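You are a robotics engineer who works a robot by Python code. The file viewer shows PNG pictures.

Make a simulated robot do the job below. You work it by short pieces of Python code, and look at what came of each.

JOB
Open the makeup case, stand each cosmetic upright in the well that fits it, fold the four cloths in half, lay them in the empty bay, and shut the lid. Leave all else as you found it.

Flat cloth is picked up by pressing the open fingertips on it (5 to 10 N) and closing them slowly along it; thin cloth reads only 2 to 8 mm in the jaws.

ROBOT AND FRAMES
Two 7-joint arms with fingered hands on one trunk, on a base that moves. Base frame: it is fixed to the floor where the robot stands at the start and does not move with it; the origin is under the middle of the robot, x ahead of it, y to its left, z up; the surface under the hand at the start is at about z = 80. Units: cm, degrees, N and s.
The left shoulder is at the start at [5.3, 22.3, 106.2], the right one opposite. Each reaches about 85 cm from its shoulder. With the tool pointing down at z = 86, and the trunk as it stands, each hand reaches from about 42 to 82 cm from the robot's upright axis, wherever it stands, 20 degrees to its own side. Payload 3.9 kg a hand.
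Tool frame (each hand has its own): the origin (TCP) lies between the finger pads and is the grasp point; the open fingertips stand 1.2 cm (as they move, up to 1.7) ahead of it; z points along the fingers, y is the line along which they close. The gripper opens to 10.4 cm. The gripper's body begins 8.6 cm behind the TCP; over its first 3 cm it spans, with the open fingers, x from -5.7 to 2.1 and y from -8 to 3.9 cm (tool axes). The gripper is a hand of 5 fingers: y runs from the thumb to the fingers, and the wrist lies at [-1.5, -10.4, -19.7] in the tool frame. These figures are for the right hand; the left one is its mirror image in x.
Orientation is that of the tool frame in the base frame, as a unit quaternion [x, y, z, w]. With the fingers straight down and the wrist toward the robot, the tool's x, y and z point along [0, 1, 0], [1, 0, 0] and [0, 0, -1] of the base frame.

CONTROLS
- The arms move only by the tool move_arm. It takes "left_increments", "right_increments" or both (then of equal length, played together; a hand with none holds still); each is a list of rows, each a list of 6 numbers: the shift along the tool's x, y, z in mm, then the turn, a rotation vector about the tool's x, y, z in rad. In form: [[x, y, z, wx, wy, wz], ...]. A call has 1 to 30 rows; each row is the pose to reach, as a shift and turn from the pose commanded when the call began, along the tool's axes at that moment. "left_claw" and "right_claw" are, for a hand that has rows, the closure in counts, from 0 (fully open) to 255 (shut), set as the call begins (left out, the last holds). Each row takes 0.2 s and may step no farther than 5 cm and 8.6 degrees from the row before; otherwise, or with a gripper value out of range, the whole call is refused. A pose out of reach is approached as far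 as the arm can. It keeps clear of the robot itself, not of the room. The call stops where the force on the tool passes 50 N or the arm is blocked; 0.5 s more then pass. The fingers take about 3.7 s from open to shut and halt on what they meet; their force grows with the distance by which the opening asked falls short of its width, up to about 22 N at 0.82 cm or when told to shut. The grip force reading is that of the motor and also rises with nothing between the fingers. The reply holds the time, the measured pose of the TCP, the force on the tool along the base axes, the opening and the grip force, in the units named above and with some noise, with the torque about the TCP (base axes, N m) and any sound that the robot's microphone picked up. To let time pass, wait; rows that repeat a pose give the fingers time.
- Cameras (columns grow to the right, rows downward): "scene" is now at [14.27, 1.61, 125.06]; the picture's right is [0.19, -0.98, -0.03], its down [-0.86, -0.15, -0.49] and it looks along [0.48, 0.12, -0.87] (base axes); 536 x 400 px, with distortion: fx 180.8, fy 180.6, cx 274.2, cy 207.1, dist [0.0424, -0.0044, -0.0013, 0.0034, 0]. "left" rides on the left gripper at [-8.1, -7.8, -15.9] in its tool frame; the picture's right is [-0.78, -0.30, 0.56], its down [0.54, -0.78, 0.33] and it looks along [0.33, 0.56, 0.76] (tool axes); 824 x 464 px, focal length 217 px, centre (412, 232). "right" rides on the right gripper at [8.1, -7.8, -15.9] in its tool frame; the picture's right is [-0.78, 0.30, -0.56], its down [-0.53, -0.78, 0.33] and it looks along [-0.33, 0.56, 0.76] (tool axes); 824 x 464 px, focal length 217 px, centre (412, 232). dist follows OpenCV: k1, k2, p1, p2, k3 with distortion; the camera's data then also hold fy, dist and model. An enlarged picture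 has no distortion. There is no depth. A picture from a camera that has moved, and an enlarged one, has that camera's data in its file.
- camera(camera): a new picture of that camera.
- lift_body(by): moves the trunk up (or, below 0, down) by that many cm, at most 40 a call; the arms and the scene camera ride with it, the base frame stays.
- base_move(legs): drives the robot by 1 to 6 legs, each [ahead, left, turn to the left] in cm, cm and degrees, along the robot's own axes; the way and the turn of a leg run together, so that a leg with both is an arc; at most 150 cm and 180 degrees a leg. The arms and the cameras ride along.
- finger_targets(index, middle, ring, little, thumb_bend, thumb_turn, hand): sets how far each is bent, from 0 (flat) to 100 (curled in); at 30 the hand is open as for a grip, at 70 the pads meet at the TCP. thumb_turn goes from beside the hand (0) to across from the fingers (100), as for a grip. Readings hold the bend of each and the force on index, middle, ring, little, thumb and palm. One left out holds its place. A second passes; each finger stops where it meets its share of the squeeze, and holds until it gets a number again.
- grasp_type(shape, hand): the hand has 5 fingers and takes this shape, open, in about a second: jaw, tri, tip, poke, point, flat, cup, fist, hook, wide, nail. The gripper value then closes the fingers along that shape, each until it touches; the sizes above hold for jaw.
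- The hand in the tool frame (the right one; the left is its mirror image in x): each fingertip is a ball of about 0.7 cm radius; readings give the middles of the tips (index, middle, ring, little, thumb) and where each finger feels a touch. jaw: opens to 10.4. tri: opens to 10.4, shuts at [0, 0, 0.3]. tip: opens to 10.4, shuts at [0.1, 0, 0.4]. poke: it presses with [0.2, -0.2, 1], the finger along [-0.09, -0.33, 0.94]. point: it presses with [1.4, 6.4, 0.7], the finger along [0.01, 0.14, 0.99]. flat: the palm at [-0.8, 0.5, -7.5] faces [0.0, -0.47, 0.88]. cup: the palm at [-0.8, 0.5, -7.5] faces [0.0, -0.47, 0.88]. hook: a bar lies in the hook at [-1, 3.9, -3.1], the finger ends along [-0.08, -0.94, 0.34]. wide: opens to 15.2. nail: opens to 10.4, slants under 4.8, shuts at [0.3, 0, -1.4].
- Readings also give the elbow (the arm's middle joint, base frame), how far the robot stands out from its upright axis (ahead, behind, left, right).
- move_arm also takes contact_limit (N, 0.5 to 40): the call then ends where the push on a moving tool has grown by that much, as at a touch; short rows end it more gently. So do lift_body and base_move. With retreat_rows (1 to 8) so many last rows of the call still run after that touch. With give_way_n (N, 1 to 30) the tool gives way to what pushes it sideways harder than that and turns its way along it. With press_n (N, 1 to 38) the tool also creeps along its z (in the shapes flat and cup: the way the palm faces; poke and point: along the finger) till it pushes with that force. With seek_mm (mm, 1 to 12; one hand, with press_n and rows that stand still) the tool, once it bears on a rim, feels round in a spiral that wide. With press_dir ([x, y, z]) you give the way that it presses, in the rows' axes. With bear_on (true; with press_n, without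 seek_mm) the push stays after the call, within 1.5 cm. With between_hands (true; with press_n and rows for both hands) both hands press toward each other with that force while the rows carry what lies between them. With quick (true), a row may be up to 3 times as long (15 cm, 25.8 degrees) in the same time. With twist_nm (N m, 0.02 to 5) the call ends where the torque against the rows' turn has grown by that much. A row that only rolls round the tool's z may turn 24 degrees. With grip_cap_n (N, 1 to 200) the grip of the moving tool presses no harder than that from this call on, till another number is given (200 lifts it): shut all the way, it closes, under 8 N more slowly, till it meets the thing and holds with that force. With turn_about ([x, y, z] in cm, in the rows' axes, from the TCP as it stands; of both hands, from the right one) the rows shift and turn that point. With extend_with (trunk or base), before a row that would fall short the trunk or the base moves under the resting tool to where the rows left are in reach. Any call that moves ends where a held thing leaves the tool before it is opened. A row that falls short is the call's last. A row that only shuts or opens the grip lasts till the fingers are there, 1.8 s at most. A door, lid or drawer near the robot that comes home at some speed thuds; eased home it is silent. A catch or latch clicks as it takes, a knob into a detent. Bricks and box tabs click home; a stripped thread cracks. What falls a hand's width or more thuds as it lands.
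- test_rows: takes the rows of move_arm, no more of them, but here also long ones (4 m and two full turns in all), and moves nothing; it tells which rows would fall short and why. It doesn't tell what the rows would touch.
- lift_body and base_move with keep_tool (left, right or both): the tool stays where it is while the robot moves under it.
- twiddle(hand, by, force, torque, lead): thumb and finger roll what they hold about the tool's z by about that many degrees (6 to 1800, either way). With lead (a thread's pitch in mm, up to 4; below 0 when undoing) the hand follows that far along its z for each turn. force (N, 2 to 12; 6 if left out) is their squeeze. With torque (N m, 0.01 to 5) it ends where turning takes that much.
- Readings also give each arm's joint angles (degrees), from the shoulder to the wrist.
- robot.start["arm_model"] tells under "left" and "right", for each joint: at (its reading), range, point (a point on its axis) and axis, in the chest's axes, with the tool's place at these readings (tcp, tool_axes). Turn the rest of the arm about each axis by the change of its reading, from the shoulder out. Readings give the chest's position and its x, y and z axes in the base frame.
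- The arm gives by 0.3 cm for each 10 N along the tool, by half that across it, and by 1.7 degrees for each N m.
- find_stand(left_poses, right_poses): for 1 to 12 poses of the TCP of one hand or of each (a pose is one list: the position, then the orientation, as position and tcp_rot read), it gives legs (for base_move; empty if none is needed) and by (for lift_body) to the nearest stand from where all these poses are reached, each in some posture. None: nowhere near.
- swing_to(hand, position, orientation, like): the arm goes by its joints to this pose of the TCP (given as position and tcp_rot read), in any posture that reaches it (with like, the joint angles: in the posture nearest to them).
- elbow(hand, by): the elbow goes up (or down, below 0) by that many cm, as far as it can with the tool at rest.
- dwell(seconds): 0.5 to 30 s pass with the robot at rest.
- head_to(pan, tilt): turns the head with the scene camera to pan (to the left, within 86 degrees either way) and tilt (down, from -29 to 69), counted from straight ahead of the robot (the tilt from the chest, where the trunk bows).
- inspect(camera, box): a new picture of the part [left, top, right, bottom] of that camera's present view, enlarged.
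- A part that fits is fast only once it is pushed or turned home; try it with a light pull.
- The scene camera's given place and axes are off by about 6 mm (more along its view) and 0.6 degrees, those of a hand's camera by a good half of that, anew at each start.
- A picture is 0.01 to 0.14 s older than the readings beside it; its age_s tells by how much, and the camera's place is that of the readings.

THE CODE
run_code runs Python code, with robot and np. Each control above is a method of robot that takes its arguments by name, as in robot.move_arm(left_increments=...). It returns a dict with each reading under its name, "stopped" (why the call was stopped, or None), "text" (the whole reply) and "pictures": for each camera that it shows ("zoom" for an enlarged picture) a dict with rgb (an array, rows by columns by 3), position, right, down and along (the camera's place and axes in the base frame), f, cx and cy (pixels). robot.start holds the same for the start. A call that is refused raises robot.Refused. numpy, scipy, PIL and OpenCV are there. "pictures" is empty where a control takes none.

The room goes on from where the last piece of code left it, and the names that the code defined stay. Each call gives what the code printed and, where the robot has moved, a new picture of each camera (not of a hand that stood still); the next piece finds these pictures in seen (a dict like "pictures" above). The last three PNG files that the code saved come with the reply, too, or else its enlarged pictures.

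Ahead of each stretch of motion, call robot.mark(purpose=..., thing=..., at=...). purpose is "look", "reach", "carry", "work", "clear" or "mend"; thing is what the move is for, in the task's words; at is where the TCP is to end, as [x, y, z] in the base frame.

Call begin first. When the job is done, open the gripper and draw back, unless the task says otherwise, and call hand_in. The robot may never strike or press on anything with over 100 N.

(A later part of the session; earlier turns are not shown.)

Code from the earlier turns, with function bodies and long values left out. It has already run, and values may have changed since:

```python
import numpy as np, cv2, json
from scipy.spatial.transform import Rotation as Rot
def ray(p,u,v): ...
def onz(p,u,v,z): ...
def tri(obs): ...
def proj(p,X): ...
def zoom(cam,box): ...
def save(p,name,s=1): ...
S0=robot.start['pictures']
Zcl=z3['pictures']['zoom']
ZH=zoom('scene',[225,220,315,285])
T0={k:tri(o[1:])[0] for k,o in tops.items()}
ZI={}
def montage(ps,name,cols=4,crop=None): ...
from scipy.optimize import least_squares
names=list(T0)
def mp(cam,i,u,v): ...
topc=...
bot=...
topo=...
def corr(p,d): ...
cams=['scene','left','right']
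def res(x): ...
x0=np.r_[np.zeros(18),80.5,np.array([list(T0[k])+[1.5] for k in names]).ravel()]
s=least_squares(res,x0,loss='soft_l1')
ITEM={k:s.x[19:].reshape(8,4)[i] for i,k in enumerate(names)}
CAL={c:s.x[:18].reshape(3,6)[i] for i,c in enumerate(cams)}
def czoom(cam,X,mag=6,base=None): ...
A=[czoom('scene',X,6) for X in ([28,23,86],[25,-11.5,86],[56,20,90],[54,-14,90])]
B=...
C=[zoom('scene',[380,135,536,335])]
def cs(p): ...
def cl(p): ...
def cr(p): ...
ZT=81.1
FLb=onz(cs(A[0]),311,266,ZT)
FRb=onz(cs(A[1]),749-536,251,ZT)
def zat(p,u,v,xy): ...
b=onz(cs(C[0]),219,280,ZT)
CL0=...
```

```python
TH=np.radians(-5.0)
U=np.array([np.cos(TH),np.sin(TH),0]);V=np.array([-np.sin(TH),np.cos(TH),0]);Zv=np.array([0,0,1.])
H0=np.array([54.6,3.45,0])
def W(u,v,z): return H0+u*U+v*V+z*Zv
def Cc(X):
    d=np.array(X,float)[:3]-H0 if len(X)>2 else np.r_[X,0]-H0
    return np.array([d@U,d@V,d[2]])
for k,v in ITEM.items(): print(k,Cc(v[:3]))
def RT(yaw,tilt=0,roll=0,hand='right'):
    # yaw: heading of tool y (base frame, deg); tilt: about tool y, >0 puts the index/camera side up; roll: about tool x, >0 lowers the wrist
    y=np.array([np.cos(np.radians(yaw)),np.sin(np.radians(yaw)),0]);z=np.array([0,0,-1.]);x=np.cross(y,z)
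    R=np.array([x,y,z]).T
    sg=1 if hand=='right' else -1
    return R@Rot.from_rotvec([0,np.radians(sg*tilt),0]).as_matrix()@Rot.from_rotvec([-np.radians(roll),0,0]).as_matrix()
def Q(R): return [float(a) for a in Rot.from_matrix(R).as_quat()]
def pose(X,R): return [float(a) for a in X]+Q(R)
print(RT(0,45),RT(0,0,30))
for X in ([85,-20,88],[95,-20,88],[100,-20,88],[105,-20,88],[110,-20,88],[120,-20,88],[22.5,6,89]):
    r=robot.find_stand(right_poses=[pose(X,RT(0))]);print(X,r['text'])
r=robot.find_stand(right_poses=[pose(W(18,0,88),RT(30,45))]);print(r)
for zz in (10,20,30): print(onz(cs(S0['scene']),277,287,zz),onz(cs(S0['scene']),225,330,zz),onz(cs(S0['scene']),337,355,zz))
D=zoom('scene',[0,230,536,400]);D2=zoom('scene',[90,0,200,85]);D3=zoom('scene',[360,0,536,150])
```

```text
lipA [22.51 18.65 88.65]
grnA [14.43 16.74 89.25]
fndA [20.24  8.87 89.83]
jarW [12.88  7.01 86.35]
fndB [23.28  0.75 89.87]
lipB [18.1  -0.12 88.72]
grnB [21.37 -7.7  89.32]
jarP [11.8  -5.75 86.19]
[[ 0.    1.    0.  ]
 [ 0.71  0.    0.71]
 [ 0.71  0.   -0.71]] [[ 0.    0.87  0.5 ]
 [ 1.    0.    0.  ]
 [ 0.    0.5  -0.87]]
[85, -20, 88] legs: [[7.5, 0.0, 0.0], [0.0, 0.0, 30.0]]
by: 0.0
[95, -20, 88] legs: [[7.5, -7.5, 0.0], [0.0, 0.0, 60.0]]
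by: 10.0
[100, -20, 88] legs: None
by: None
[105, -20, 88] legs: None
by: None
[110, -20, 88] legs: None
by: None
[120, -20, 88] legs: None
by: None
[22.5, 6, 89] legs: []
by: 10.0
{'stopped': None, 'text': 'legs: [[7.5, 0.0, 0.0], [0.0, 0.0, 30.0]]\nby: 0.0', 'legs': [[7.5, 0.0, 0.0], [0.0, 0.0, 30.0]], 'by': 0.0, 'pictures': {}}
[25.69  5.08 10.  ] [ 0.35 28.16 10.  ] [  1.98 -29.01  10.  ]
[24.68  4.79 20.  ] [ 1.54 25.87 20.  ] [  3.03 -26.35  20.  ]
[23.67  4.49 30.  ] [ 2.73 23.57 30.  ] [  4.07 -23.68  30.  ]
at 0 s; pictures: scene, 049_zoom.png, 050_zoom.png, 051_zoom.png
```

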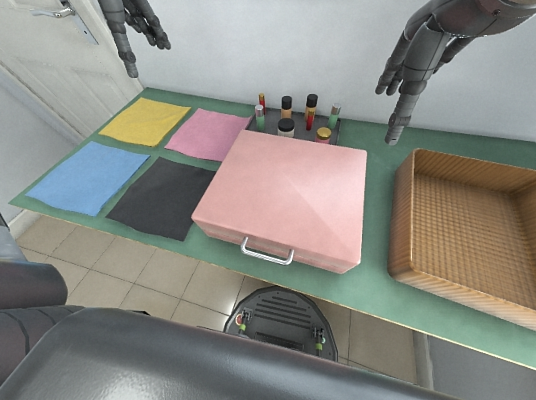

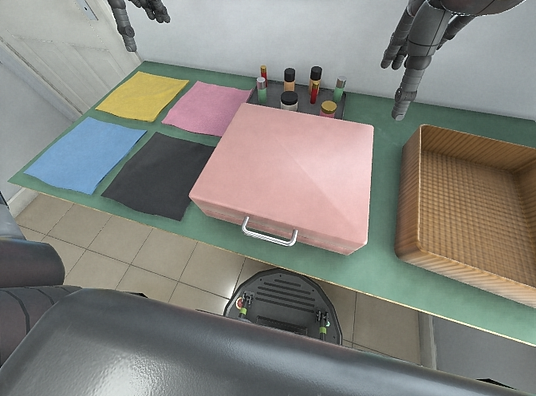

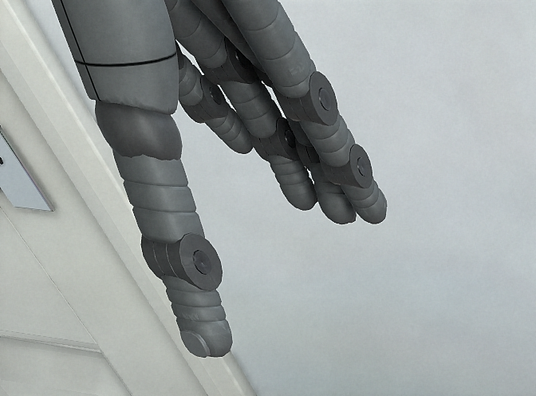

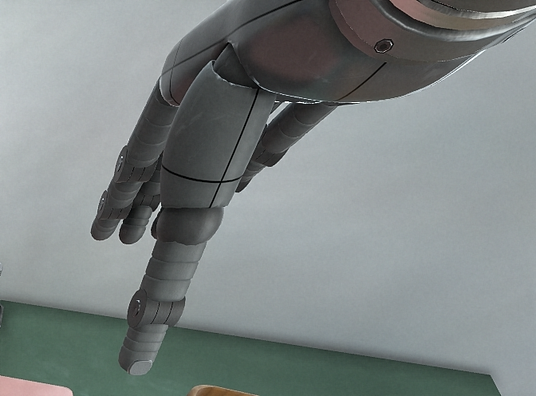

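```python
P0=cs(S0['scene'])
print('right wall floor line',[Cc(onz(P0,u,v,0)) for u,v in [(415,333),(419,384)]])
print('left wall floor line',[Cc(onz(P0,u,v,0)) for u,v in [(17,239),(43,214)]])
print('robot',Cc([0,0,0]))
AM=robot.start['arm_model']
def hat(w): return np.array([[0,-w[2],w[1]],[w[2],0,-w[0]],[-w[1],w[0],0]])
ARM={}
for h in ('left','right'):
    m=AM[h];ax=np.array(m['axis']);ax/=np.linalg.norm(ax,axis=1)[:,None]
    ARM[h]=dict(at=np.array(m['at']),pt=np.array(m['point']),ax=ax,K=[hat(a) for a in ax],rng=np.array(m['range']),tcp=np.array(m['tcp']),R=np.array(m['tool_axes']).T)
def fk(h,q,jac=False):
    a=ARM[h];R=np.eye(3);t=np.zeros(3);pts=[];axs=[]
    for i in range(7):
        pts.append(R@a['pt'][i]+t);axs.append(R@a['ax'][i])
        d=np.radians(q[i]-a['at'][i]);K=a['K'][i];Ri=np.eye(3)+np.sin(d)*K+(1-np.cos(d))*K@K
        t=R@(a['pt'][i]-Ri@a['pt'][i])+t;R=R@Ri
    p=R@a['tcp']+t;Rt=R@a['R'];pts=np.array(pts);axs=np.array(axs)
    if jac: return p,Rt,pts,np.vstack([np.cross(axs,p-pts).T,axs.T*20])
    return p,Rt,pts
def ik(h,p,R,q0,it=60):
    q=np.array(q0,float);rg=ARM[h]['rng']
    for i in range(it):
        pp,RR,pts,J=fk(h,q,True)
        e=np.r_[p-pp,20*Rot.from_matrix(R@RR.T).as_rotvec()]
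        n=np.linalg.norm(e)
        if n<0.02: break
        if n>8:e*=8/n
        dq=J.T@np.linalg.solve(J@J.T+2*np.eye(6),e)
        q=np.clip(q+np.degrees(dq),rg[:,0]+2,rg[:,1]-2)
    return q,n,pts
st=robot.start
CP=np.array(st['chest position']);CR=np.array(st['chest axes']).T
for h in ARM:
    p,R,pts=fk(h,st[h+'_joint angles']);print(h,CP+CR@p,CP+CR@pts[3],CP+CR@pts[5],CP+CR@pts[1])
    p,R,pts=fk(h,np.zeros(7));print(pts,p,R)
print(robot.test_rows(right_increments=[[150,-200,180,0,0,0]]))
E=zoom('scene',[380,290,536,400]);E2=zoom('scene',[0,0,160,280])
```

```text
right wall floor line [array([-28.25, -78.64,   0.  ]), array([-49.39, -78.13,   0.  ])]
left wall floor line [array([-46.99, 187.57,   0.  ]), array([-26.26, 188.13,   0.  ])]
robot [-54.09  -8.2    0.  ]
left [ 51.89  34.5  108.42] [ 22.58  50.1  109.04] [ 41.41  36.   128.13] [  5.35  22.31 106.23]
[[  3.82  15.25   0.06]
 [  3.81  22.2    0.07]
 [  3.83  22.21  -9.76]
 [  5.87  22.23 -32.69]
 [  3.89  22.25 -42.36]
 [  3.92  22.27 -62.92]
 [  3.92  22.28 -68.42]] [  0.42  20.79 -84.97] [[-0.   0.8 -0.6]
 [ 1.   0.   0. ]
 [ 0.  -0.6 -0.8]]
right [ 42.55  -9.18 107.84] [ 29.02 -40.01 120.5 ] [ 32.1  -10.69 127.55] [  5.35 -22.3  106.24]
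[[  3.82 -15.46   0.03]
 [  3.82 -22.41   0.03]
 [  3.83 -22.4   -9.8 ]
 [  5.88 -22.38 -32.73]
 [  3.9  -22.37 -42.42]
 [  3.92 -22.35 -62.98]
 [  3.93 -22.34 -68.47]] [  0.44 -20.82 -85.02] [[-0.   0.8 -0.6]
 [ 1.   0.   0. ]
 [ 0.  -0.6 -0.8]]
{'stopped': None, 'text': "right hand would fall short: row 1 (row 1: the arm would meet the robot's body; short by 6.7 cm and 0.0 degrees; the last pose is in reach with the trunk moved by 10.0 cm; with extend_with the robot looks for a place from which the rows are in reach)\nright fingertips at the last pose, as now bent (base frame): [[28.4, 6.4, 89.5], [28.5, 4.7, 89.4], [28.5, 3.0, 89.8], [28.3, 1.5, 91.7], [16.7, 5.8, 89.6]]", 'right hand would fall short': "row 1 (row 1: the arm would meet the robot's body; short by 6.7 cm and 0.0 degrees; the last pose is in reach with the trunk moved by 10.0 cm; with extend_with the robot looks for a place from which the rows are in reach)", 'right fingertips at the last pose, as now bent (base frame)': [[28.4, 6.4, 89.5], [28.5, 4.7, 89.4], [28.5, 3.0, 89.8], [28.3, 1.5, 91.7], [16.7, 5.8, 89.6]], 'pictures': {}}
at 0 s; pictures: scene, 054_zoom.png, 055_zoom.png
```

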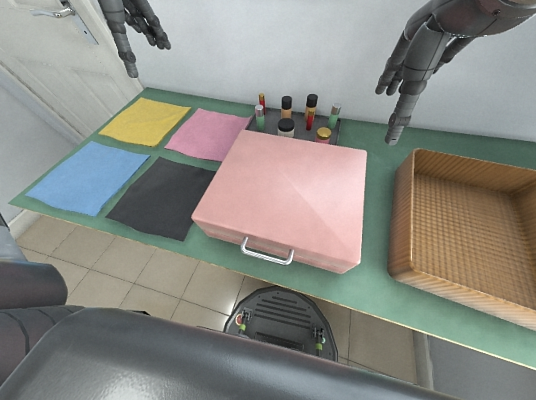

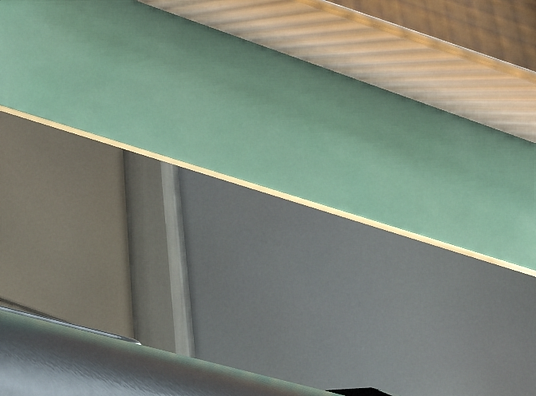

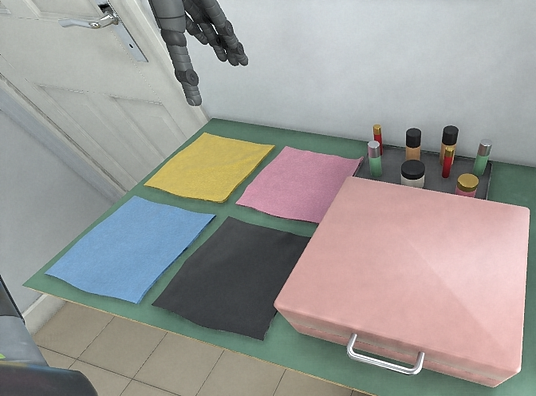

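```python
ZT=81.1;ZH_=85.5;LD=29.2;LW=16.9;LH=6.4;UW=28.4
def caps(a,b,r1,r2,n=5):
    t=np.linspace(0,1,n)[:,None];return np.c_[np.array(a)*(1-t)+np.array(b)*t,(r1*(1-t)+r2*t)]
def handpts(h,w):
    g=w/2+0.7;S=[]
    for x,xb,zt in ((0.6,1.3,.35),(-1.1,-0.8,.4),(-2.8,-2.8,0),(-4.3,-4.7,-1.5)):
        k=(x*.4+xb*.6,0.55*g+2.4,-3.6+zt*.6)
        S+=[caps((x,g,zt),k,.75,1.05,4),caps(k,(xb,2.3,-7.5),1.05,1.3,3)]
    S+=[caps((0,-g,.25),(0,-0.7*g-1.6,-3.5),.75,1.1,4),caps((0,-0.7*g-1.6,-3.5),(0,-4.6,-9.5),1.2,2.0,4)]
    S+=[caps((0.6,1.8,-8),(-.2,-4.6,-12.5),1.8,2.4,4),caps((-4.1,1.8,-8),(-3.2,-4.6,-12.5),1.7,2.4,4)]
    S+=[caps((-1.5,-5.8,-13.6),(-1.5,-10.4,-19.7),3.6,4.2,3),caps((2,-7.8,-15.9),(8.1,-7.8,-15.9),1.8,2.6,3)]
    S=np.vstack(S)
    if h=='left':S[:,0]*=-1
    return S
def toC(P):
    d=P-H0;return np.stack([d@U,d@V,d[...,2]],-1)
def sdbox(P,lo,hi):
    lo=np.array(lo);hi=np.array(hi);d=np.maximum(lo-P,P-hi)
    return np.linalg.norm(np.maximum(d,0),axis=-1)+np.minimum(d.max(-1),0)
def sdlid(C,al):
    a=np.radians(al);du=C[...,0];dz=C[...,2]-ZH_
    s=-du*np.cos(a)+dz*np.sin(a);n=du*np.sin(a)+dz*np.cos(a)
    P=np.stack([s,C[...,1],n],-1)
    return np.minimum(sdbox(P,[0,-LW,0],[LD,LW,LH]),sdbox(P,[LD,-5.5,3],[LD+3.7,5.5,4.2]))
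def sdcyl(C,c,r,zt):
    d=np.stack([np.linalg.norm(C[...,:2]-c[:2],axis=-1)-r,C[...,2]-zt],-1)
    return np.linalg.norm(np.maximum(d,0),axis=-1)+np.minimum(d.max(-1),0)
def clear(S,al,others=()):
    C=toC(S[:,:3]);r=S[:,3]
    o=dict(lid=(sdlid(C,al)-r).min(),wall=(UW-C[:,0]-r).min(),table=(C[:,2]-82.2-r).min(),base=(sdbox(C,[-LD,-LW,70],[0,LW,ZH_])-r).min(),basket=(sdbox(C,[-27,-58,70],[7,-25,89])-r).min(),rwall=(C[:,1]+78-r).min())
    for k in others: o[k]=(sdcyl(C,Cc(ITEM[k][:3]),ITEM[k][3],ITEM[k][2])-r).min()
    return o
def place(S,X,R): return np.c_[S[:,:3]@R.T+X,S[:,3]]
def chest(x,y,hd,lift=0):
    Rz=Rot.from_euler('z',hd,degrees=True).as_matrix()
    return np.array([x,y,0])+Rz@np.array([1.66,0.08,106.78+lift]),Rz@CR
def armpts(pts,cp,cR):
    P=pts@cR.T+cp
    return np.vstack([caps(P[5],P[3],4.0,5.0,9),caps(P[3],P[1],5.2,5.5,5)])
order={'right':['grnB','lipB','fndB','jarP'],'left':['lipA','grnA','fndA','jarW']}
for al in (100,110):
  for h in order:
    for i,k in enumerate(order[h]):
        it=ITEM[k];X=np.array([it[0],it[1],it[2]-1.2]);S=handpts(h,2*it[3]+2)
        oth=order[h][i+1:]+(order['left'] if h=='right' else [])
        best=[]
        for yaw in range(0,121,10):
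            for tilt in range(0,91,10):
                R=RT(-5+(yaw if h=='right' else -yaw),tilt,0,h)
                o=clear(place(S,X,R),al,oth);kk=min(o,key=o.get);best.append((round(o[kk],1),yaw,tilt,kk))
        best.sort(reverse=True)
        print(al,k,best[:3],'| low tilt:',[b for b in best if b[2]<=30][:2])
```

```text
100 grnB [(np.float64(1.6), 0, 70, 'table'), (np.float64(1.3), 0, 60, 'lid'), (np.float64(1.1), 10, 80, 'wall')] | low tilt: [(np.float64(0.9), 90, 0, 'lid'), (np.float64(0.6), 10, 30, 'lid')]
100 lipB [(np.float64(0.8), 110, 0, 'lid'), (np.float64(-0.3), 10, 80, 'fndB'), (np.float64(-0.3), 10, 70, 'fndB')] | low tilt: [(np.float64(0.8), 110, 0, 'lid'), (np.float64(-0.4), 120, 0, 'wall')]
100 fndB [(np.float64(-0.2), 0, 90, 'wall'), (np.float64(-0.2), 0, 80, 'wall'), (np.float64(-0.2), 0, 70, 'wall')] | low tilt: [(np.float64(-0.9), 90, 0, 'wall'), (np.float64(-1.1), 10, 10, 'wall')]
100 jarP [(np.float64(0.5), 90, 30, 'lid'), (np.float64(0.2), 110, 20, 'lid'), (np.float64(0.2), 80, 40, 'table')] | low tilt: [(np.float64(0.5), 90, 30, 'lid'), (np.float64(0.2), 110, 20, 'lid')]
100 lipA [(np.float64(1.0), 0, 70, 'wall'), (np.float64(1.0), 0, 60, 'wall'), (np.float64(1.0), 0, 50, 'wall')] | low tilt: [(np.float64(1.0), 0, 30, 'wall'), (np.float64(1.0), 0, 20, 'wall')]
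100 grnA [(np.float64(3.4), 50, 30, 'fndA'), (np.float64(3.3), 50, 40, 'table'), (np.float64(3.3), 40, 40, 'table')] | low tilt: [(np.float64(3.4), 50, 30, 'fndA'), (np.float64(3.0), 60, 30, 'fndA')]
100 fndA [(np.float64(1.9), 10, 70, 'wall'), (np.float64(1.9), 0, 70, 'jarW'), (np.float64(1.8), 10, 60, 'wall')] | low tilt: [(np.float64(0.7), 100, 0, 'wall'), (np.float64(0.6), 80, 10, 'wall')]
100 jarW [(np.float64(0.4), 70, 40, 'table'), (np.float64(0.3), 60, 40, 'lid'), (np.float64(0.2), 120, 10, 'lid')] | low tilt: [(np.float64(0.2), 120, 10, 'lid'), (np.float64(0.2), 90, 30, 'wall')]
110 grnB [(np.float64(1.1), 10, 80, 'wall'), (np.float64(1.0), 10, 70, 'wall'), (np.float64(0.5), 0, 70, 'lid')] | low tilt: [(np.float64(-1.1), 40, 30, 'wall'), (np.float64(-1.5), 100, 0, 'lid')]
110 lipB [(np.float64(-0.7), 20, 90, 'table'), (np.float64(-0.7), 20, 80, 'fndB'), (np.float64(-0.7), 10, 90, 'table')] | low tilt: [(np.float64(-1.1), 120, 0, 'lid'), (np.float64(-2.0), 90, 20, 'wall')]
110 fndB [(np.float64(-0.2), 0, 90, 'wall'), (np.float64(-0.2), 0, 80, 'wall'), (np.float64(-0.9), 10, 90, 'wall')] | low tilt: [(np.float64(-1.3), 90, 0, 'lid'), (np.float64(-2.1), 20, 30, 'wall')]
110 jarP [(np.float64(-0.3), 70, 50, 'table'), (np.float64(-0.9), 70, 60, 'table'), (np.float64(-0.9), 60, 60, 'table')] | low tilt: [(np.float64(-1.6), 110, 30, 'wall'), (np.float64(-1.7), 100, 30, 'lid')]
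110 lipA [(np.float64(1.0), 0, 70, 'wall'), (np.float64(1.0), 0, 60, 'wall'), (np.float64(1.0), 0, 50, 'wall')] | low tilt: [(np.float64(0.2), 0, 30, 'lid'), (np.float64(-0.1), 90, 0, 'wall')]
110 grnA [(np.float64(3.4), 50, 30, 'fndA'), (np.float64(3.3), 50, 40, 'table'), (np.float64(3.3), 40, 40, 'table')] | low tilt: [(np.float64(3.4), 50, 30, 'fndA'), (np.float64(3.0), 60, 30, 'fndA')]
110 fndA [(np.float64(1.9), 10, 70, 'wall'), (np.float64(1.7), 10, 80, 'table'), (np.float64(1.7), 0, 80, 'table')] | low tilt: [(np.float64(-1.0), 110, 0, 'wall'), (np.float64(-1.1), 60, 30, 'wall')]
110 jarW [(np.float64(-0.2), 70, 50, 'wall'), (np.float64(-0.4), 60, 50, 'lid'), (np.float64(-0.5), 80, 40, 'wall')] | low tilt: [(np.float64(-0.9), 120, 20, 'wall'), (np.float64(-1.5), 100, 30, 'wall')]
at 0 s; pictures: none, as the robot has not moved
```

```python
F=[czoom('scene',W(26,-12,81),6),czoom('scene',W(6,-28,86),5),czoom('scene',W(5,-55,87),5),czoom('scene',W(27,-62,81),5)]
montage(F,'a.png',2)
G=[czoom('right',W(26,-11,81),6),czoom('right',W(7,-11,81),6),czoom('left',W(26,-9,81),5),czoom('left',W(7,-9,81),5)]
montage(G,'b.png',2)
G2=[czoom('left',W(26,21,81),6),czoom('left',W(7,21,81),6),czoom('right',W(26,21,81),6),czoom('right',W(7,21,81),6)]
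montage(G2,'c.png',2)
```

```text
at 0 s; pictures: a.png, b.png, c.png
```

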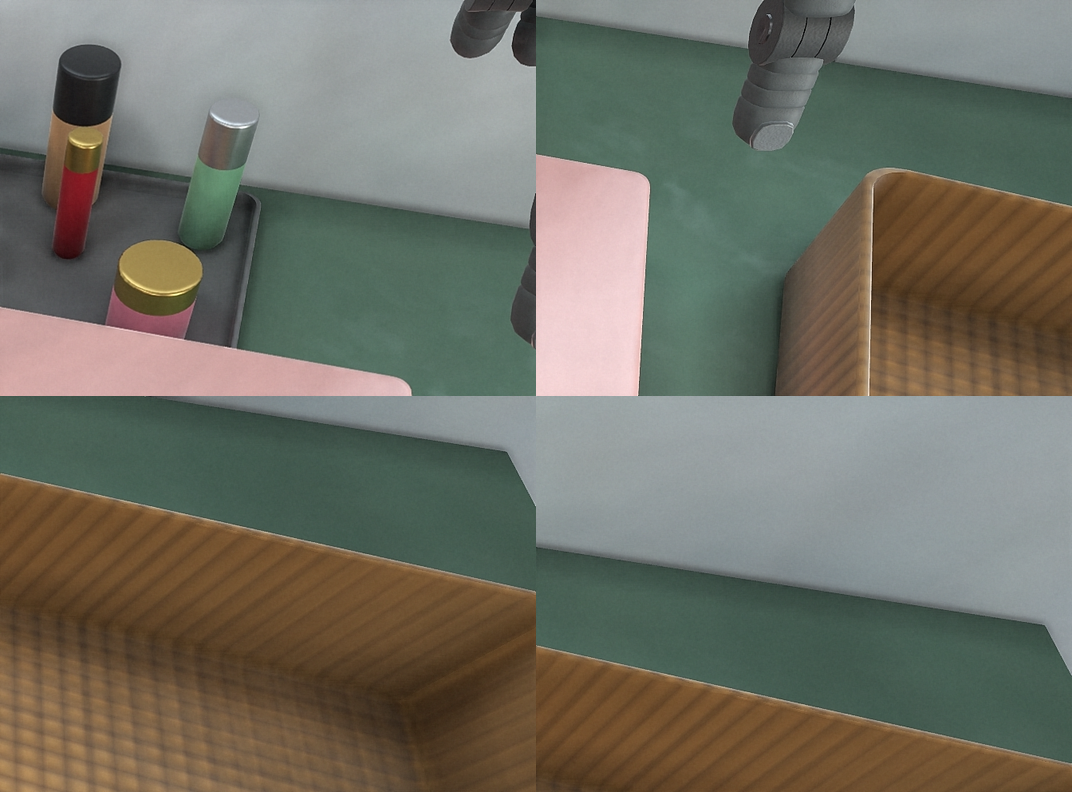

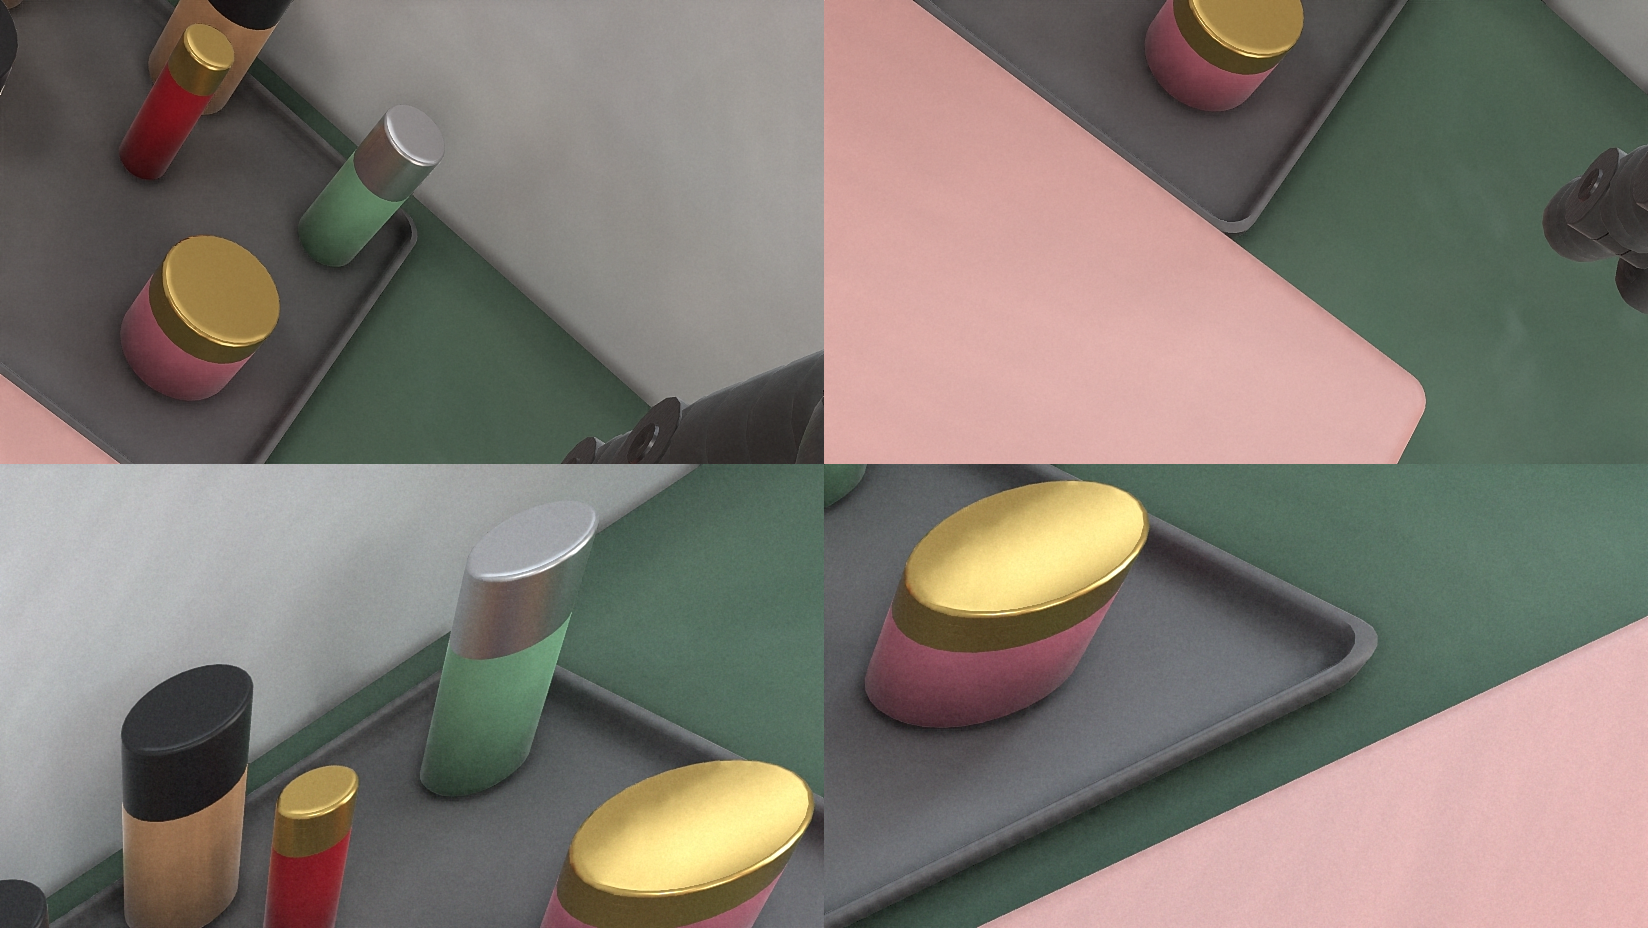

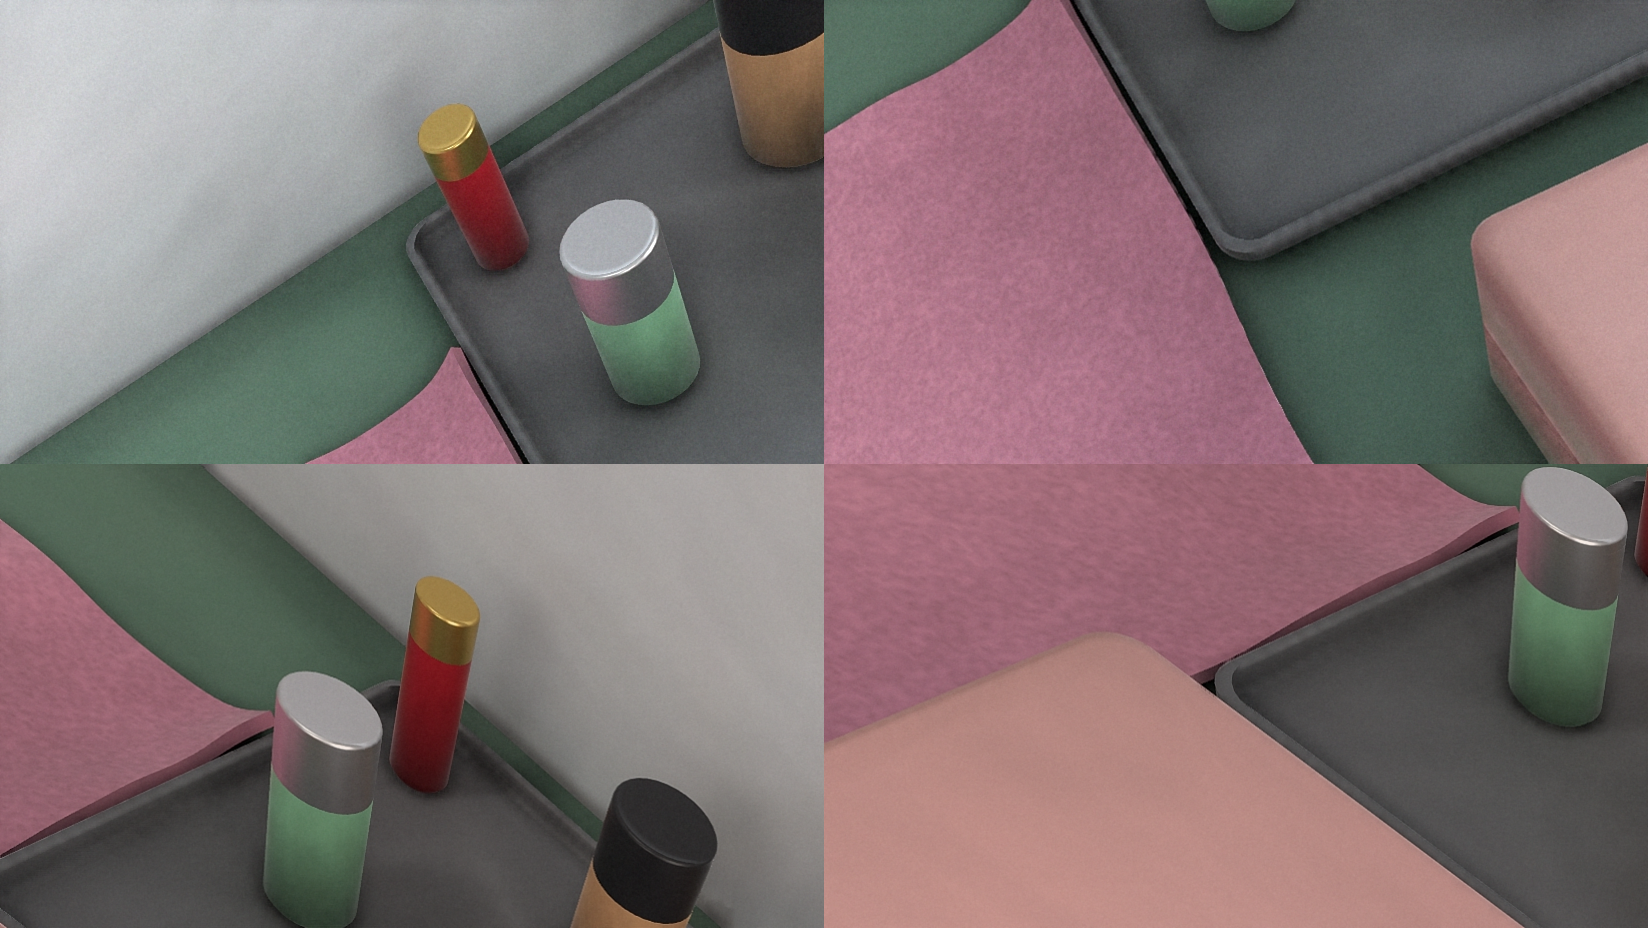

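```python
X,e=tri([(cr(G[1]),1241-824,231),(cl(G[3]),1377-824,640-464)]);print('tray FR',Cc(X),e)
X,e=tri([(cl(G2[1]),1240-824,254),(cr(G2[3]),1217-824,680-464)]);print('tray FL',Cc(X),e)
X,e=tri([(cl(G2[0]),407,242),(cr(G2[2]),392,680-464)]);print('tray BL',Cc(X),e)
zr=82.2
print('tray back',[Cc(onz(cl(G2[0]),a,b,zr)) for a,b in [(420,222),(600,105),(716,32)]],[Cc(onz(cr(G[0]),a,b,zr)) for a,b in [(262,85),(408,214)]])
print('tray right',[Cc(onz(cr(G[0]),a,b,zr)) for a,b in [(413,250),(268,460)]],[Cc(onz(cr(G[1]),a-824,b,zr)) for a,b in [(1257,220)]])
print('tray front',[Cc(onz(cr(G[1]),a-824,b,zr)) for a,b in [(1220,226),(915,2)]],Cc(onz(cr(G2[3]),1222-824,702-464,zr)))
print('tray left',[Cc(onz(cl(G2[0]),a,b,zr)) for a,b in [(410,258)]],Cc(onz(cl(G2[1]),1215-824,240,zr)))
print('wall',[Cc(onz(cl(G2[0]),a,b,ZT)) for a,b in [(10,458),(430,184),(700,4)]],[Cc(onz(cr(G[0]),a,b,ZT)) for a,b in [(256,60),(420,192),(655,402)]],[Cc(onz(cs(F[3]),a-536,b-396,ZT)) for a,b in [(540,547),(1044,625)]],Cc(onz(cs(F[0]),500,225,ZT)))
for zb in (88.7,89.3):
  print('basket back rim',[Cc(onz(cs(F[1]),a-536,b,zb)) for a,b in [(893,168),(1070,206)]],Cc(onz(cs(F[2]),534,591-396,zb)))
print('basket left base',[Cc(onz(cs(F[1]),a-536,b,ZT)) for a,b in [(785,276),(777,390)]],'inner floor',[Cc(onz(cs(F[1]),a-536,b,ZT+.5)) for a,b in [(880,292),(1070,330)]],Cc(onz(cs(F[2]),410,702-396,ZT+.5)))
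```

```text
tray FR [  6.28 -10.67  82.14] [0.04, 0.04]
tray FL [ 6.05 21.21 82.19] [0.12, 0.12]
tray BL [24.74 21.47 82.17] [0.09, 0.09]
tray back [array([25.34, 20.68, 82.2 ]), array([25.34, 13.38, 82.2 ]), array([25.24,  9.13, 82.2 ])] [array([25.33, -1.61, 82.2 ]), array([25.33, -9.86, 82.2 ])]
tray right [array([ 23.8 , -10.96,  82.2 ]), array([  9.86, -10.95,  82.2 ])] [array([  7.1 , -10.93,  82.2 ])]
tray front [array([ 5.92, -9.95, 82.2 ]), array([ 5.74,  2.63, 82.2 ])] [ 5.69 20.62 82.2 ]
tray left [array([24.05, 21.65, 82.2 ])] [ 6.72 21.66 82.2 ]
wall [array([27.96, 40.98, 81.1 ]), array([27.77, 19.59, 81.1 ]), array([27.84,  8.58, 81.1 ])] [array([27.47, -0.6 , 81.1 ]), array([28.18, -9.82, 81.1 ]), array([ 28.18, -25.33,  81.1 ])] [array([ 27.54, -38.17,  81.1 ]), array([ 27.44, -68.55,  81.1 ])] [ 27.41 -25.34  81.1 ]
basket back rim [array([  7.27, -30.83,  88.7 ]), array([  6.63, -39.52,  88.7 ])] [  5.28 -55.69  88.7 ]
basket back rim [array([  6.49, -30.41,  89.3 ]), array([  5.86, -38.96,  89.3 ])] [  4.53 -54.86  89.3 ]
basket left base [array([  5.57, -29.05,  81.1 ]), array([ -3.39, -28.39,  81.1 ])] inner floor [array([  5.21, -34.19,  81.6 ]), array([  5.04, -44.48,  81.6 ])] [  3.62 -56.46  81.6 ]
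at 0 s; pictures: none, as the robot has not moved
```

```python
UW=27.7
SL=np.array([1.5,-48.])
Rtray=RT(-95,15)
ptray=[pose(W(17.2,-10.7,82.7),Rtray),pose(W(18.7,-35,82.7),Rtray),pose(W(18.7,-59,82.7),Rtray)]
print('tray',robot.find_stand(right_poses=ptray)['text'])
Rg=RT(-80,25)
pit=[pose(ITEM[k][:3]+SL[0]*U+SL[1]*V-[0,0,1.2],Rg) for k in ('lipA','grnB','jarP','fndB')]
print('items',robot.find_stand(right_poses=pit)['text'])
pw=[pose(W(u,v,88),Rg) for u,v in ((-25,-12),(-25,12),(-5,-12),(-5,12))]
print('wells',robot.find_stand(right_poses=pw)['text'])
print('items+wells',robot.find_stand(right_poses=pit+pw)['text'])
print('all',robot.find_stand(right_poses=ptray+pit+pw)['text'])
def barpos(al,v=0,s=32.2,n=3.6):
    a=np.radians(al);return W(-s*np.cos(a)+n*np.sin(a),v,ZH_+s*np.sin(a)+n*np.cos(a))
print(Cc([22.5,6.2,89.1]))
for h in ('left','right'):
  for r0,r1 in ((45,45),(45,10),(55,20)):
    pl=[pose(barpos(a),RT(-5,0,r0+(r1-r0)*a/100,h)) for a in (0,25,50,75,100)]
    print(h,r0,r1,robot.find_stand(**{h+'_poses':pl})['text'].replace('\n',' '))
    if h=='left':print('   +tray',robot.find_stand(left_poses=pl,right_poses=ptray)['text'].replace('\n',' '))
```

```text
tray legs: [[7.5, 0.0, 0.0], [0.0, 0.0, 30.0]]
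by: 0.0
items legs: [[7.5, 0.0, 0.0], [0.0, 0.0, 15.0]]
by: 0.0
wells legs: [[-15.0, 22.5, 0.0]]
by: -10.0
items+wells legs: [[0.0, -7.5, 0.0], [0.0, 0.0, 30.0]]
by: 0.0
all legs: [[0.0, -15.0, 0.0], [0.0, 0.0, 60.0]]
by: 0.0
[-32.22  -0.06  89.1 ]
left 45 45 legs: [[-7.5, 0.0, 0.0]] by: 20.0
   +tray legs: [[7.5, -15.0, 0.0], [0.0, 0.0, 60.0]] by: 20.0
left 45 10 legs: [[0.0, -30.0, 0.0]] by: 20.0
   +tray legs: None by: None
left 55 20 legs: [[-7.5, 0.0, 0.0]] by: 20.0
   +tray legs: None by: None
right 45 45 legs: [[-7.5, 7.5, 0.0]] by: 10.0
right 45 10 legs: [[-7.5, 0.0, 0.0], [0.0, 0.0, 30.0]] by: 20.0
right 55 20 legs: [[-7.5, 7.5, 0.0], [0.0, 0.0, 15.0]] by: 20.0
at 0 s; pictures: scene
```

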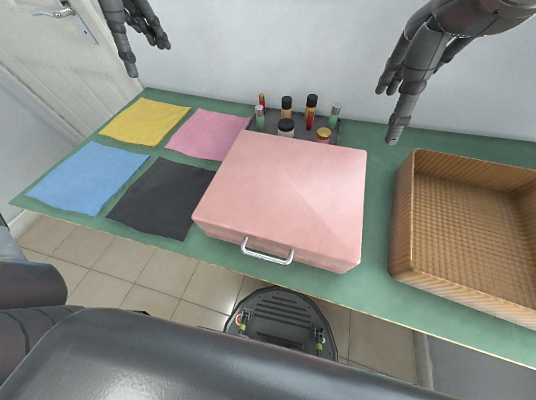

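```python
def iks(h,X,R,cp,cR,n=24,seed=0):
    rng=np.random.default_rng(seed);rg=ARM[h]['rng'];out=[]
    p=cR.T@(np.array(X)-cp);Rc=cR.T@R
    for i in range(n):
        q0=rg[:,0]+(rg[:,1]-rg[:,0])*rng.uniform(.15,.85,7)
        q,e,pts=ik(h,p,Rc,q0,80)
        if e<0.1: out.append((q,min((q-rg[:,0]).min(),(rg[:,1]-q).min()),Cc(cp+cR@pts[3])))
    return out
def track(h,poses,cp,cR,q0):
    q=np.array(q0,float);out=[]
    for X,R in poses:
        q,e,pts=ik(h,cR.T@(np.array(X)-cp),cR.T@R,q,80);out.append((q.copy(),e,Cc(cp+cR@pts[3]),pts))
    return out
for stand in ((5,0,0),(5,-5,15),(5,-5,30)):
    cp,cR=chest(*stand)
    print(stand)
    for nm,X,R in (('start',W(17.2,-10.7,82.7),Rtray),('end',W(18.7,-59,82.7),Rtray)):
        o=[a for a in iks('right',X,R,cp,cR,30) if a[0][5]<0];o.sort(key=lambda a:a[2][2])
        for a in o[::3]: print('  ',nm,a[0].round(0),round(a[1]),a[2].round(0))
```

```text
(5, 0, 0)
   start [ 104.   -7. -119.   42.   83.  -96.  147.] 16 [-10. -21. 108.]
   end [ 67.  13.  29.  57. -46. -82.  62.] 33 [-13. -35.  91.]
   end [ 75.   4.  51.  57. -66. -72.  55.] 27 [-11. -31.  94.]
   end [ 107.    1.  118.   57. -139.  -38.   64.] 24 [ -9. -29. 110.]
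   end [ 113.    5.  132.   57. -162.  -34.   76.] 2 [-10. -31. 113.]
(5, -5, 15)
   start [  64.  -19.    6.   60.  -61. -113.  102.] 2 [-15. -13.  90.]
   start [  64.  -19.    6.   60.  -61. -113.  102.] 2 [-15. -13.  90.]
   start [  64.  -21.    9.   60.  -64. -111.  101.] 2 [-15. -12.  90.]
   end [ 54.  20.  39.  79. -42. -92.  56.] 23 [-10. -36.  86.]
   end [  40.   59.   -8.   79.   17. -102.   99.] 13 [-16. -54.  93.]
   end [ 66.  75. -57.  79.  42. -92. 116.] 23 [-17. -58. 102.]
   end [ 116.    8.  121.   79. -138.  -26.   56.] 26 [ -5. -27. 115.]
   end [128.  18. 139.  79. 162. -22. 100.] 2 [ -6. -33. 120.]
(5, -5, 30)
   start [  57.  -12.   19.   81.  -71. -113.   89.] 2 [-14.  -8.  86.]
   start [  57.  -12.   19.   81.  -71. -113.   89.] 2 [-14.  -8.  86.]
   start [  61.  -21.   32.   81.  -83. -103.   87.] 2 [-17.  -4.  89.]
   end [ 34.  36.  52.  87. -28. -99.  57.] 16 [-10. -38.  84.]
   end [  15.   48.   44.   87.   -4. -104.   77.] 11 [-14. -47.  86.]
   end [-39.  74.  52.  87.  39. -93. 113.] 22 [-17. -57. 100.]
   end [ 47. 104. -61.  87.  61. -74. 128.] 41 [-15. -56. 112.]
   end [140.  35. 127.  87. 146. -15. 108.] 18 [ -3. -33. 122.]
at 0 s; pictures: none, as the robot has not moved
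```

```python
def margin(h,q): rg=ARM[h]['rng'];return min((q-rg[:,0]).min(),(rg[:,1]-q).min())
def ikopt(h,X,R,cp,cR,q0,it=120):
    # IK with the spare freedom used to keep off the joint limits
    p=cR.T@(np.array(X)-cp);Rc=cR.T@R;rg=ARM[h]['rng'];q=np.array(q0,float)
    for i in range(it):
        pp,RR,pts,J=fk(h,q,True)
        e=np.r_[p-pp,20*Rot.from_matrix(Rc@RR.T).as_rotvec()];n=np.linalg.norm(e)
        if n>8:e*=8/n
        Jp=J.T@np.linalg.inv(J@J.T+2*np.eye(6))
        g=np.exp(-(q-rg[:,0])/15)-np.exp(-(rg[:,1]-q)/15)
        nn=np.linalg.svd(J)[2][-1];s_=nn@g
        dq=np.degrees(Jp@e)+(nn*np.clip(30*s_,-2,2) if i<it-12 else 0)
        q=np.clip(q+dq,rg[:,0]+2,rg[:,1]-2)
    return q,n,pts
qR0=np.array(st['right_joint angles']);qL0=np.array(st['left_joint angles'])
for lift in (0,10):
 for stand in ((5,0,0),(5,-5,15),(5,0,15),(5,-5,30)):
  cp,cR=chest(*stand,lift)
  for yaw,tilt,roll in ((-95,15,0),(-75,15,0),(-75,10,15)):
    s_=''
    for X in (W(17.2,-10.7,82.7),W(18.7,-59,82.7)):
        q,e,pts=ikopt('right',X,RT(yaw,tilt,roll),cp,cR,qR0);s_+=' | %s m%d e%.1f %s'%(q.round(0).astype(int),margin('right',q),e,Cc(cp+cR@pts[3]).round(0))
    print(lift,stand,yaw,roll,s_)
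```

```text
0 (5, 0, 0) -95 0  | [ 101   -5 -109   42   72 -100  146] m14 e0.0 [-10. -22. 107.] | [ 93  52 -88  57  49 -81 110] m34 e0.0 [-18. -52. 104.]
0 (5, 0, 0) -75 0  | [ 102    5 -106   62   64  -93  138] m21 e0.0 [ -9. -28. 108.] | [ 87  59 -80  64  48 -70  93] m44 e0.0 [-21. -55. 103.]
0 (5, 0, 0) -75 15  | [  99   -7 -112   47   60 -102  132] m13 e0.0 [-10. -21. 106.] | [ 86  55 -83  68  31 -78 102] m36 e0.0 [-20. -54. 102.]
0 (5, -5, 15) -95 0  | [ 107   11 -118   60   83 -101  160] m11 e0.0 [ -4. -25. 110.] | [ 89  77 -86  79  49 -87 121] m27 e0.0 [-16. -58. 105.]
0 (5, -5, 15) -75 0  | [ 106   20 -112   76   70  -96  150] m18 e0.0 [ -3. -30. 110.] | [ 78  84 -75  85  49 -74 104] m41 e0.0 [-20. -60. 105.]
0 (5, -5, 15) -75 15  | [ 106    8 -122   62   74 -104  146] m11 e0.0 [ -4. -23. 110.] | [ 80  79 -81  88  34 -85 111] m29 e0.0 [-18. -59. 104.]
0 (5, 0, 15) -95 0  | [ 108   20 -117   69   81 -100  161] m11 e0.0 [ -4. -25. 111.] | [ 85  78 -81  72  49 -82 114] m32 e0.0 [-18. -54. 104.]
0 (5, 0, 15) -75 0  | [ 106   29 -111   82   67  -96  149] m18 e0.0 [ -4. -30. 110.] | [ 76  85 -74  77  52 -68  97] m47 e0.0 [-21. -56. 105.]
0 (5, 0, 15) -75 15  | [ 108   16 -122   71   71 -103  148] m12 e0.0 [ -4. -23. 110.] | [ 76  81 -77  82  34 -78 106] m36 e0.0 [-19. -55. 104.]
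0 (5, -5, 30) -95 0  | [ 111   36 -120   81   83 -103  170] m2 e0.2 [  1. -27. 111.] | [ 61 102 -71  87  58 -78 126] m37 e0.0 [-16. -57. 110.]
0 (5, -5, 30) -75 0  | [ 109   44 -113   93   68 -101  158] m14 e0.0 [  1. -32. 110.] | [ 67 108 -79  91  57 -61 110] m38 e0.0 [-19. -58. 111.]
0 (5, -5, 30) -75 15  | [ 112   31 -126   82   76 -106  157] m8 e0.0 [  1. -24. 112.] | [ 62 104 -76  95  41 -75 121] m39 e0.0 [-16. -57. 110.]
10 (5, 0, 0) -95 0  | [ 84  -9 -93  31  49 -96 143] m14 e0.0 [-11. -20. 108.] | [ 78  47 -79  49  42 -73 113] m42 e0.0 [-17. -50. 108.]
10 (5, 0, 0) -75 0  | [ 85   4 -96  55  45 -91 137] m23 e0.0 [-10. -27. 108.] | [ 74  54 -75  57  42 -61  97] m54 e0.0 [-21. -53. 108.]
10 (5, 0, 0) -75 15  | [ 82 -10 -95  33  34 -98 129] m12 e0.0 [-12. -19. 107.] | [ 72  50 -75  60  23 -71 106] m44 e0.0 [-19. -51. 106.]
10 (5, -5, 15) -95 0  | [  89   11 -104   53   64 -101  160] m12 e0.0 [ -4. -25. 111.] | [ 69  72 -77  73  45 -78 127] m37 e0.0 [-15. -57. 111.]
10 (5, -5, 15) -75 0  | [  88   20 -100   69   52  -96  149] m18 e0.0 [ -4. -30. 110.] | [ 63  79 -74  79  44 -63 113] m52 e0.0 [-18. -59. 112.]
10 (5, -5, 15) -75 15  | [  90    6 -113   53   58 -102  146] m12 e0.0 [ -5. -23. 111.] | [ 62  73 -75  80  28 -77 120] m37 e0.0 [-16. -57. 110.]
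10 (5, 0, 15) -95 0  | [  89   20 -103   62   62 -101  160] m11 e0.0 [ -4. -25. 111.] | [ 67  73 -76  65  47 -72 120] m43 e0.0 [-16. -52. 111.]
10 (5, 0, 15) -75 0  | [ 87  28 -99  76  50 -96 148] m19 e0.0 [ -4. -30. 110.] | [ 62  80 -74  71  48 -56 106] m58 e0.0 [-19. -55. 112.]
10 (5, 0, 15) -75 15  | [  92   15 -113   63   57 -102  148] m13 e0.0 [ -4. -22. 111.] | [ 60  75 -73  74  29 -70 116] m45 e0.0 [-18. -53. 110.]
10 (5, -5, 30) -95 0  | [  87   37  -98   75   62 -106  169] m2 e0.0 [  1. -28. 110.] | [ 57  95 -81  81  55 -66 136] m36 e0.0 [-13. -55. 117.]
10 (5, -5, 30) -75 0  | [  85   44  -97   87   52 -101  157] m14 e0.0 [  1. -31. 110.] | [ 56 101 -86  85  51 -49 125] m46 e0.0 [-15. -56. 119.]
10 (5, -5, 30) -75 15  | [  94   30 -117   75   63 -104  158] m10 e0.0 [  1. -24. 113.] | [ 53  95 -83  88  36 -67 134] m38 e0.0 [-13. -55. 117.]
at 0 s; pictures: none, as the robot has not moved
```

```python
from scipy.spatial.transform import Slerp
LAST=dict(robot.start);CMD={};LOG=[]
def meas(h): return np.array(LAST[h+'_position'],float),Rot.from_quat(LAST[h+'_tcp_rot']).as_matrix()
def upd(r,resync=()):
    for k,v in r.items():
        if k not in('pictures',): LAST[k]=v
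    LOG.append(r)
    for h in ('left','right'):
        X,R=meas(h)
        if h in resync or h not in CMD: CMD[h]=(X,R)
    return r
upd(robot.start)
def show(r=None,hs=('left','right')):
    r=r or LAST
    print('t',r['time'],'stopped:',r['stopped'],'| base',r.get('robot x, y, heading'),'chest',r.get('chest position'))
    for h in hs:
        X,R=meas(h);Xc,Rc=CMD[h]
        print(' ',h,'uvz',Cc(X),'err',(X-Xc).round(2),'%.1fdeg'%np.degrees(Rot.from_matrix(R@Rc.T).magnitude()),'F',r[h+'_contact_force'],'M',r[h+'_moment'],'w',r[h+'_width'],'g',r[h+'_grip_force'],'ff',r[h+'_finger forces'])
        print('     q',r[h+'_joint angles'],'elbow',Cc(r[h+'_elbow']).round(0))
    std=set(robot.start.keys())
    for k in r:
        if k not in std: print('   *',k,':',r[k])
def dense(wps,blend=4.0):
    # polyline of poses with rounded corners, densely sampled
    P=[np.array(w[0],float) for w in wps];Rs=[Rot.from_matrix(w[1]) for w in wps]
    L=[max(np.linalg.norm(P[i+1]-P[i]),np.degrees((Rs[i+1]*Rs[i].inv()).magnitude())*0.55,1e-3) for i in range(len(P)-1)]
    s=np.r_[0,np.cumsum(L)];sl=Slerp(s,Rot.concatenate(Rs));P=np.array(P)
    def f(t): t=min(max(t,0),s[-1]);return np.array([np.interp(t,s,P[:,j]) for j in range(3)]),sl(t)
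    def g(t):
        for i in range(1,len(P)-1):
            b=min(blend,L[i-1]/2,L[i]/2)
            if abs(t-s[i])<b:
                a=(t-s[i]+b)/(2*b);p0,r0=f(s[i]-b);p1,r1=f(s[i]);p2,r2=f(s[i]+b)
                ra=Slerp([0,1],Rot.concatenate([r0,r1]))(a);rb=Slerp([0,1],Rot.concatenate([r1,r2]))(a)
                return (1-a)**2*p0+2*a*(1-a)*p1+a*a*p2,Slerp([0,1],Rot.concatenate([ra,rb]))(a)
        return f(t)
    return g,s[-1]
def prof(n,a=0.25,b=0.3):
    t=(np.arange(n*20)+.5)/(n*20);v=np.minimum(1,np.minimum(t/a+.15 if a else 1,(1-t)/b+.1 if b else 1))
    c=np.cumsum(v*np.ones_like(t));return (c/c[-1])[19::20]
def path(h,wps,step=3.5,n=None,blend=4.0,a=.25,b=.3,start=None):
    g,L=dense([start or CMD[h]]+list(wps),blend)
    if n is None:
        n=1
        while np.diff(np.r_[0,prof(n,a,b)]).max()*L>step: n+=1
    return [(lambda p:(p[0],p[1].as_matrix()))(g(t*L)) for t in prof(n,a,b)]
def rows(h,ps):
    X0,R0=CMD[h];return [[float(a) for a in np.r_[10*R0.T@(X-X0),Rot.from_matrix(R0.T@R).as_rotvec()]] for X,R in ps]
def cnt(w): return int(round(np.clip(255*(1-w/10.4),0,255)))
def test(**hp):
    out=[]
    for h,ps in hp.items():
        if len(ps)>30: ps=[ps[int(round(i))] for i in np.linspace(0,len(ps)-1,30)]
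        out.append(robot.test_rows(**{h+'_increments':rows(h,ps)})['text'].split('\n')[0][:420])
    return ' || '.join(out)
def run(left=None,right=None,lclaw=None,rclaw=None,quiet=False,**kw):
    hp={h:list(p) for h,p in (('left',left),('right',right)) if p is not None}
    n=max(len(p) for p in hp.values())
    for h in hp: hp[h]+= [hp[h][-1]]*(n-len(hp[h]))
    nc=(n+29)//30;cuts=[int(round(i*n/nc)) for i in range(nc+1)]
    for c in range(nc):
        a=dict(kw)
        for h,p in hp.items():
            a[h+'_increments']=rows(h,p[cuts[c]:cuts[c+1]])
            cl_=lclaw if h=='left' else rclaw
            if cl_ is not None and c==0: a[h+'_claw']=cl_
        r=robot.move_arm(**a)
        for h,p in hp.items(): CMD[h]=p[cuts[c+1]-1]
        upd(r)
        free=any(k in kw for k in('press_n','give_way_n'))
        for h in hp:
            X,R=meas(h)
            if r['stopped'] or free or np.linalg.norm(X-CMD[h][0])>0.8 or Rot.from_matrix(R@CMD[h][1].T).magnitude()>0.05:
                if not(r['stopped'] or free): print('!! off the aim',h,X-CMD[h][0])
                CMD[h]=(X,R)
        if r['stopped']: break
    if not quiet: show(r,tuple(hp))
    return r
def hold(h,n=1): return [CMD[h]]*n
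def mark(p,t,X): robot.mark(purpose=p,thing=t,at=[round(float(a),1) for a in X])
def base(legs,**kw):
    r=robot.base_move(legs=legs,**kw);upd(r,('left','right'));show(r);return r
Rtray=RT(-88,12)
Xh=W(17.3,-10.9,91)
mark('reach','tray of cosmetics',Xh)
r=base([[5.5,0,0]])
p=path('right',[(W(12,-12,101),RT(-75,10)),(W(17.3,-10.9,96),Rtray),(Xh,Rtray)],step=3.5)
print(len(p),test(right=p))
```

```text
t 1.7 stopped: None | base [5.12, 0.12, -0.1] chest [6.98, 0.11, 106.78]
  left uvz [  0.08  31.28 108.23] err [0. 0. 0.] 0.0deg F [0.0, -0.1, 0.1] M [0.0, 0.0, 0.0] w 10.37 g 0.0 ff [0.1, 0.0, 0.0, 0.1, 0.1, 0.0]
     q [104.2, 60.8, -55.3, 98.1, 76.2, -98.3, 31.8] elbow [-31.  44. 109.]
  right uvz [ -5.34 -13.09 107.77] err [0. 0. 0.] 0.0deg F [0.1, -0.6, 0.2] M [0.07, 0.04, 0.04] w 10.37 g 0.0 ff [0.1, 0.0, 0.1, 0.0, 0.1, 0.0]
     q [129.2, 36.1, -80.6, 117.5, 87.8, -97.4, 80.8] elbow [-16. -45. 120.]
20 every row is in reach
at 2 s; pictures: scene, right, left
```

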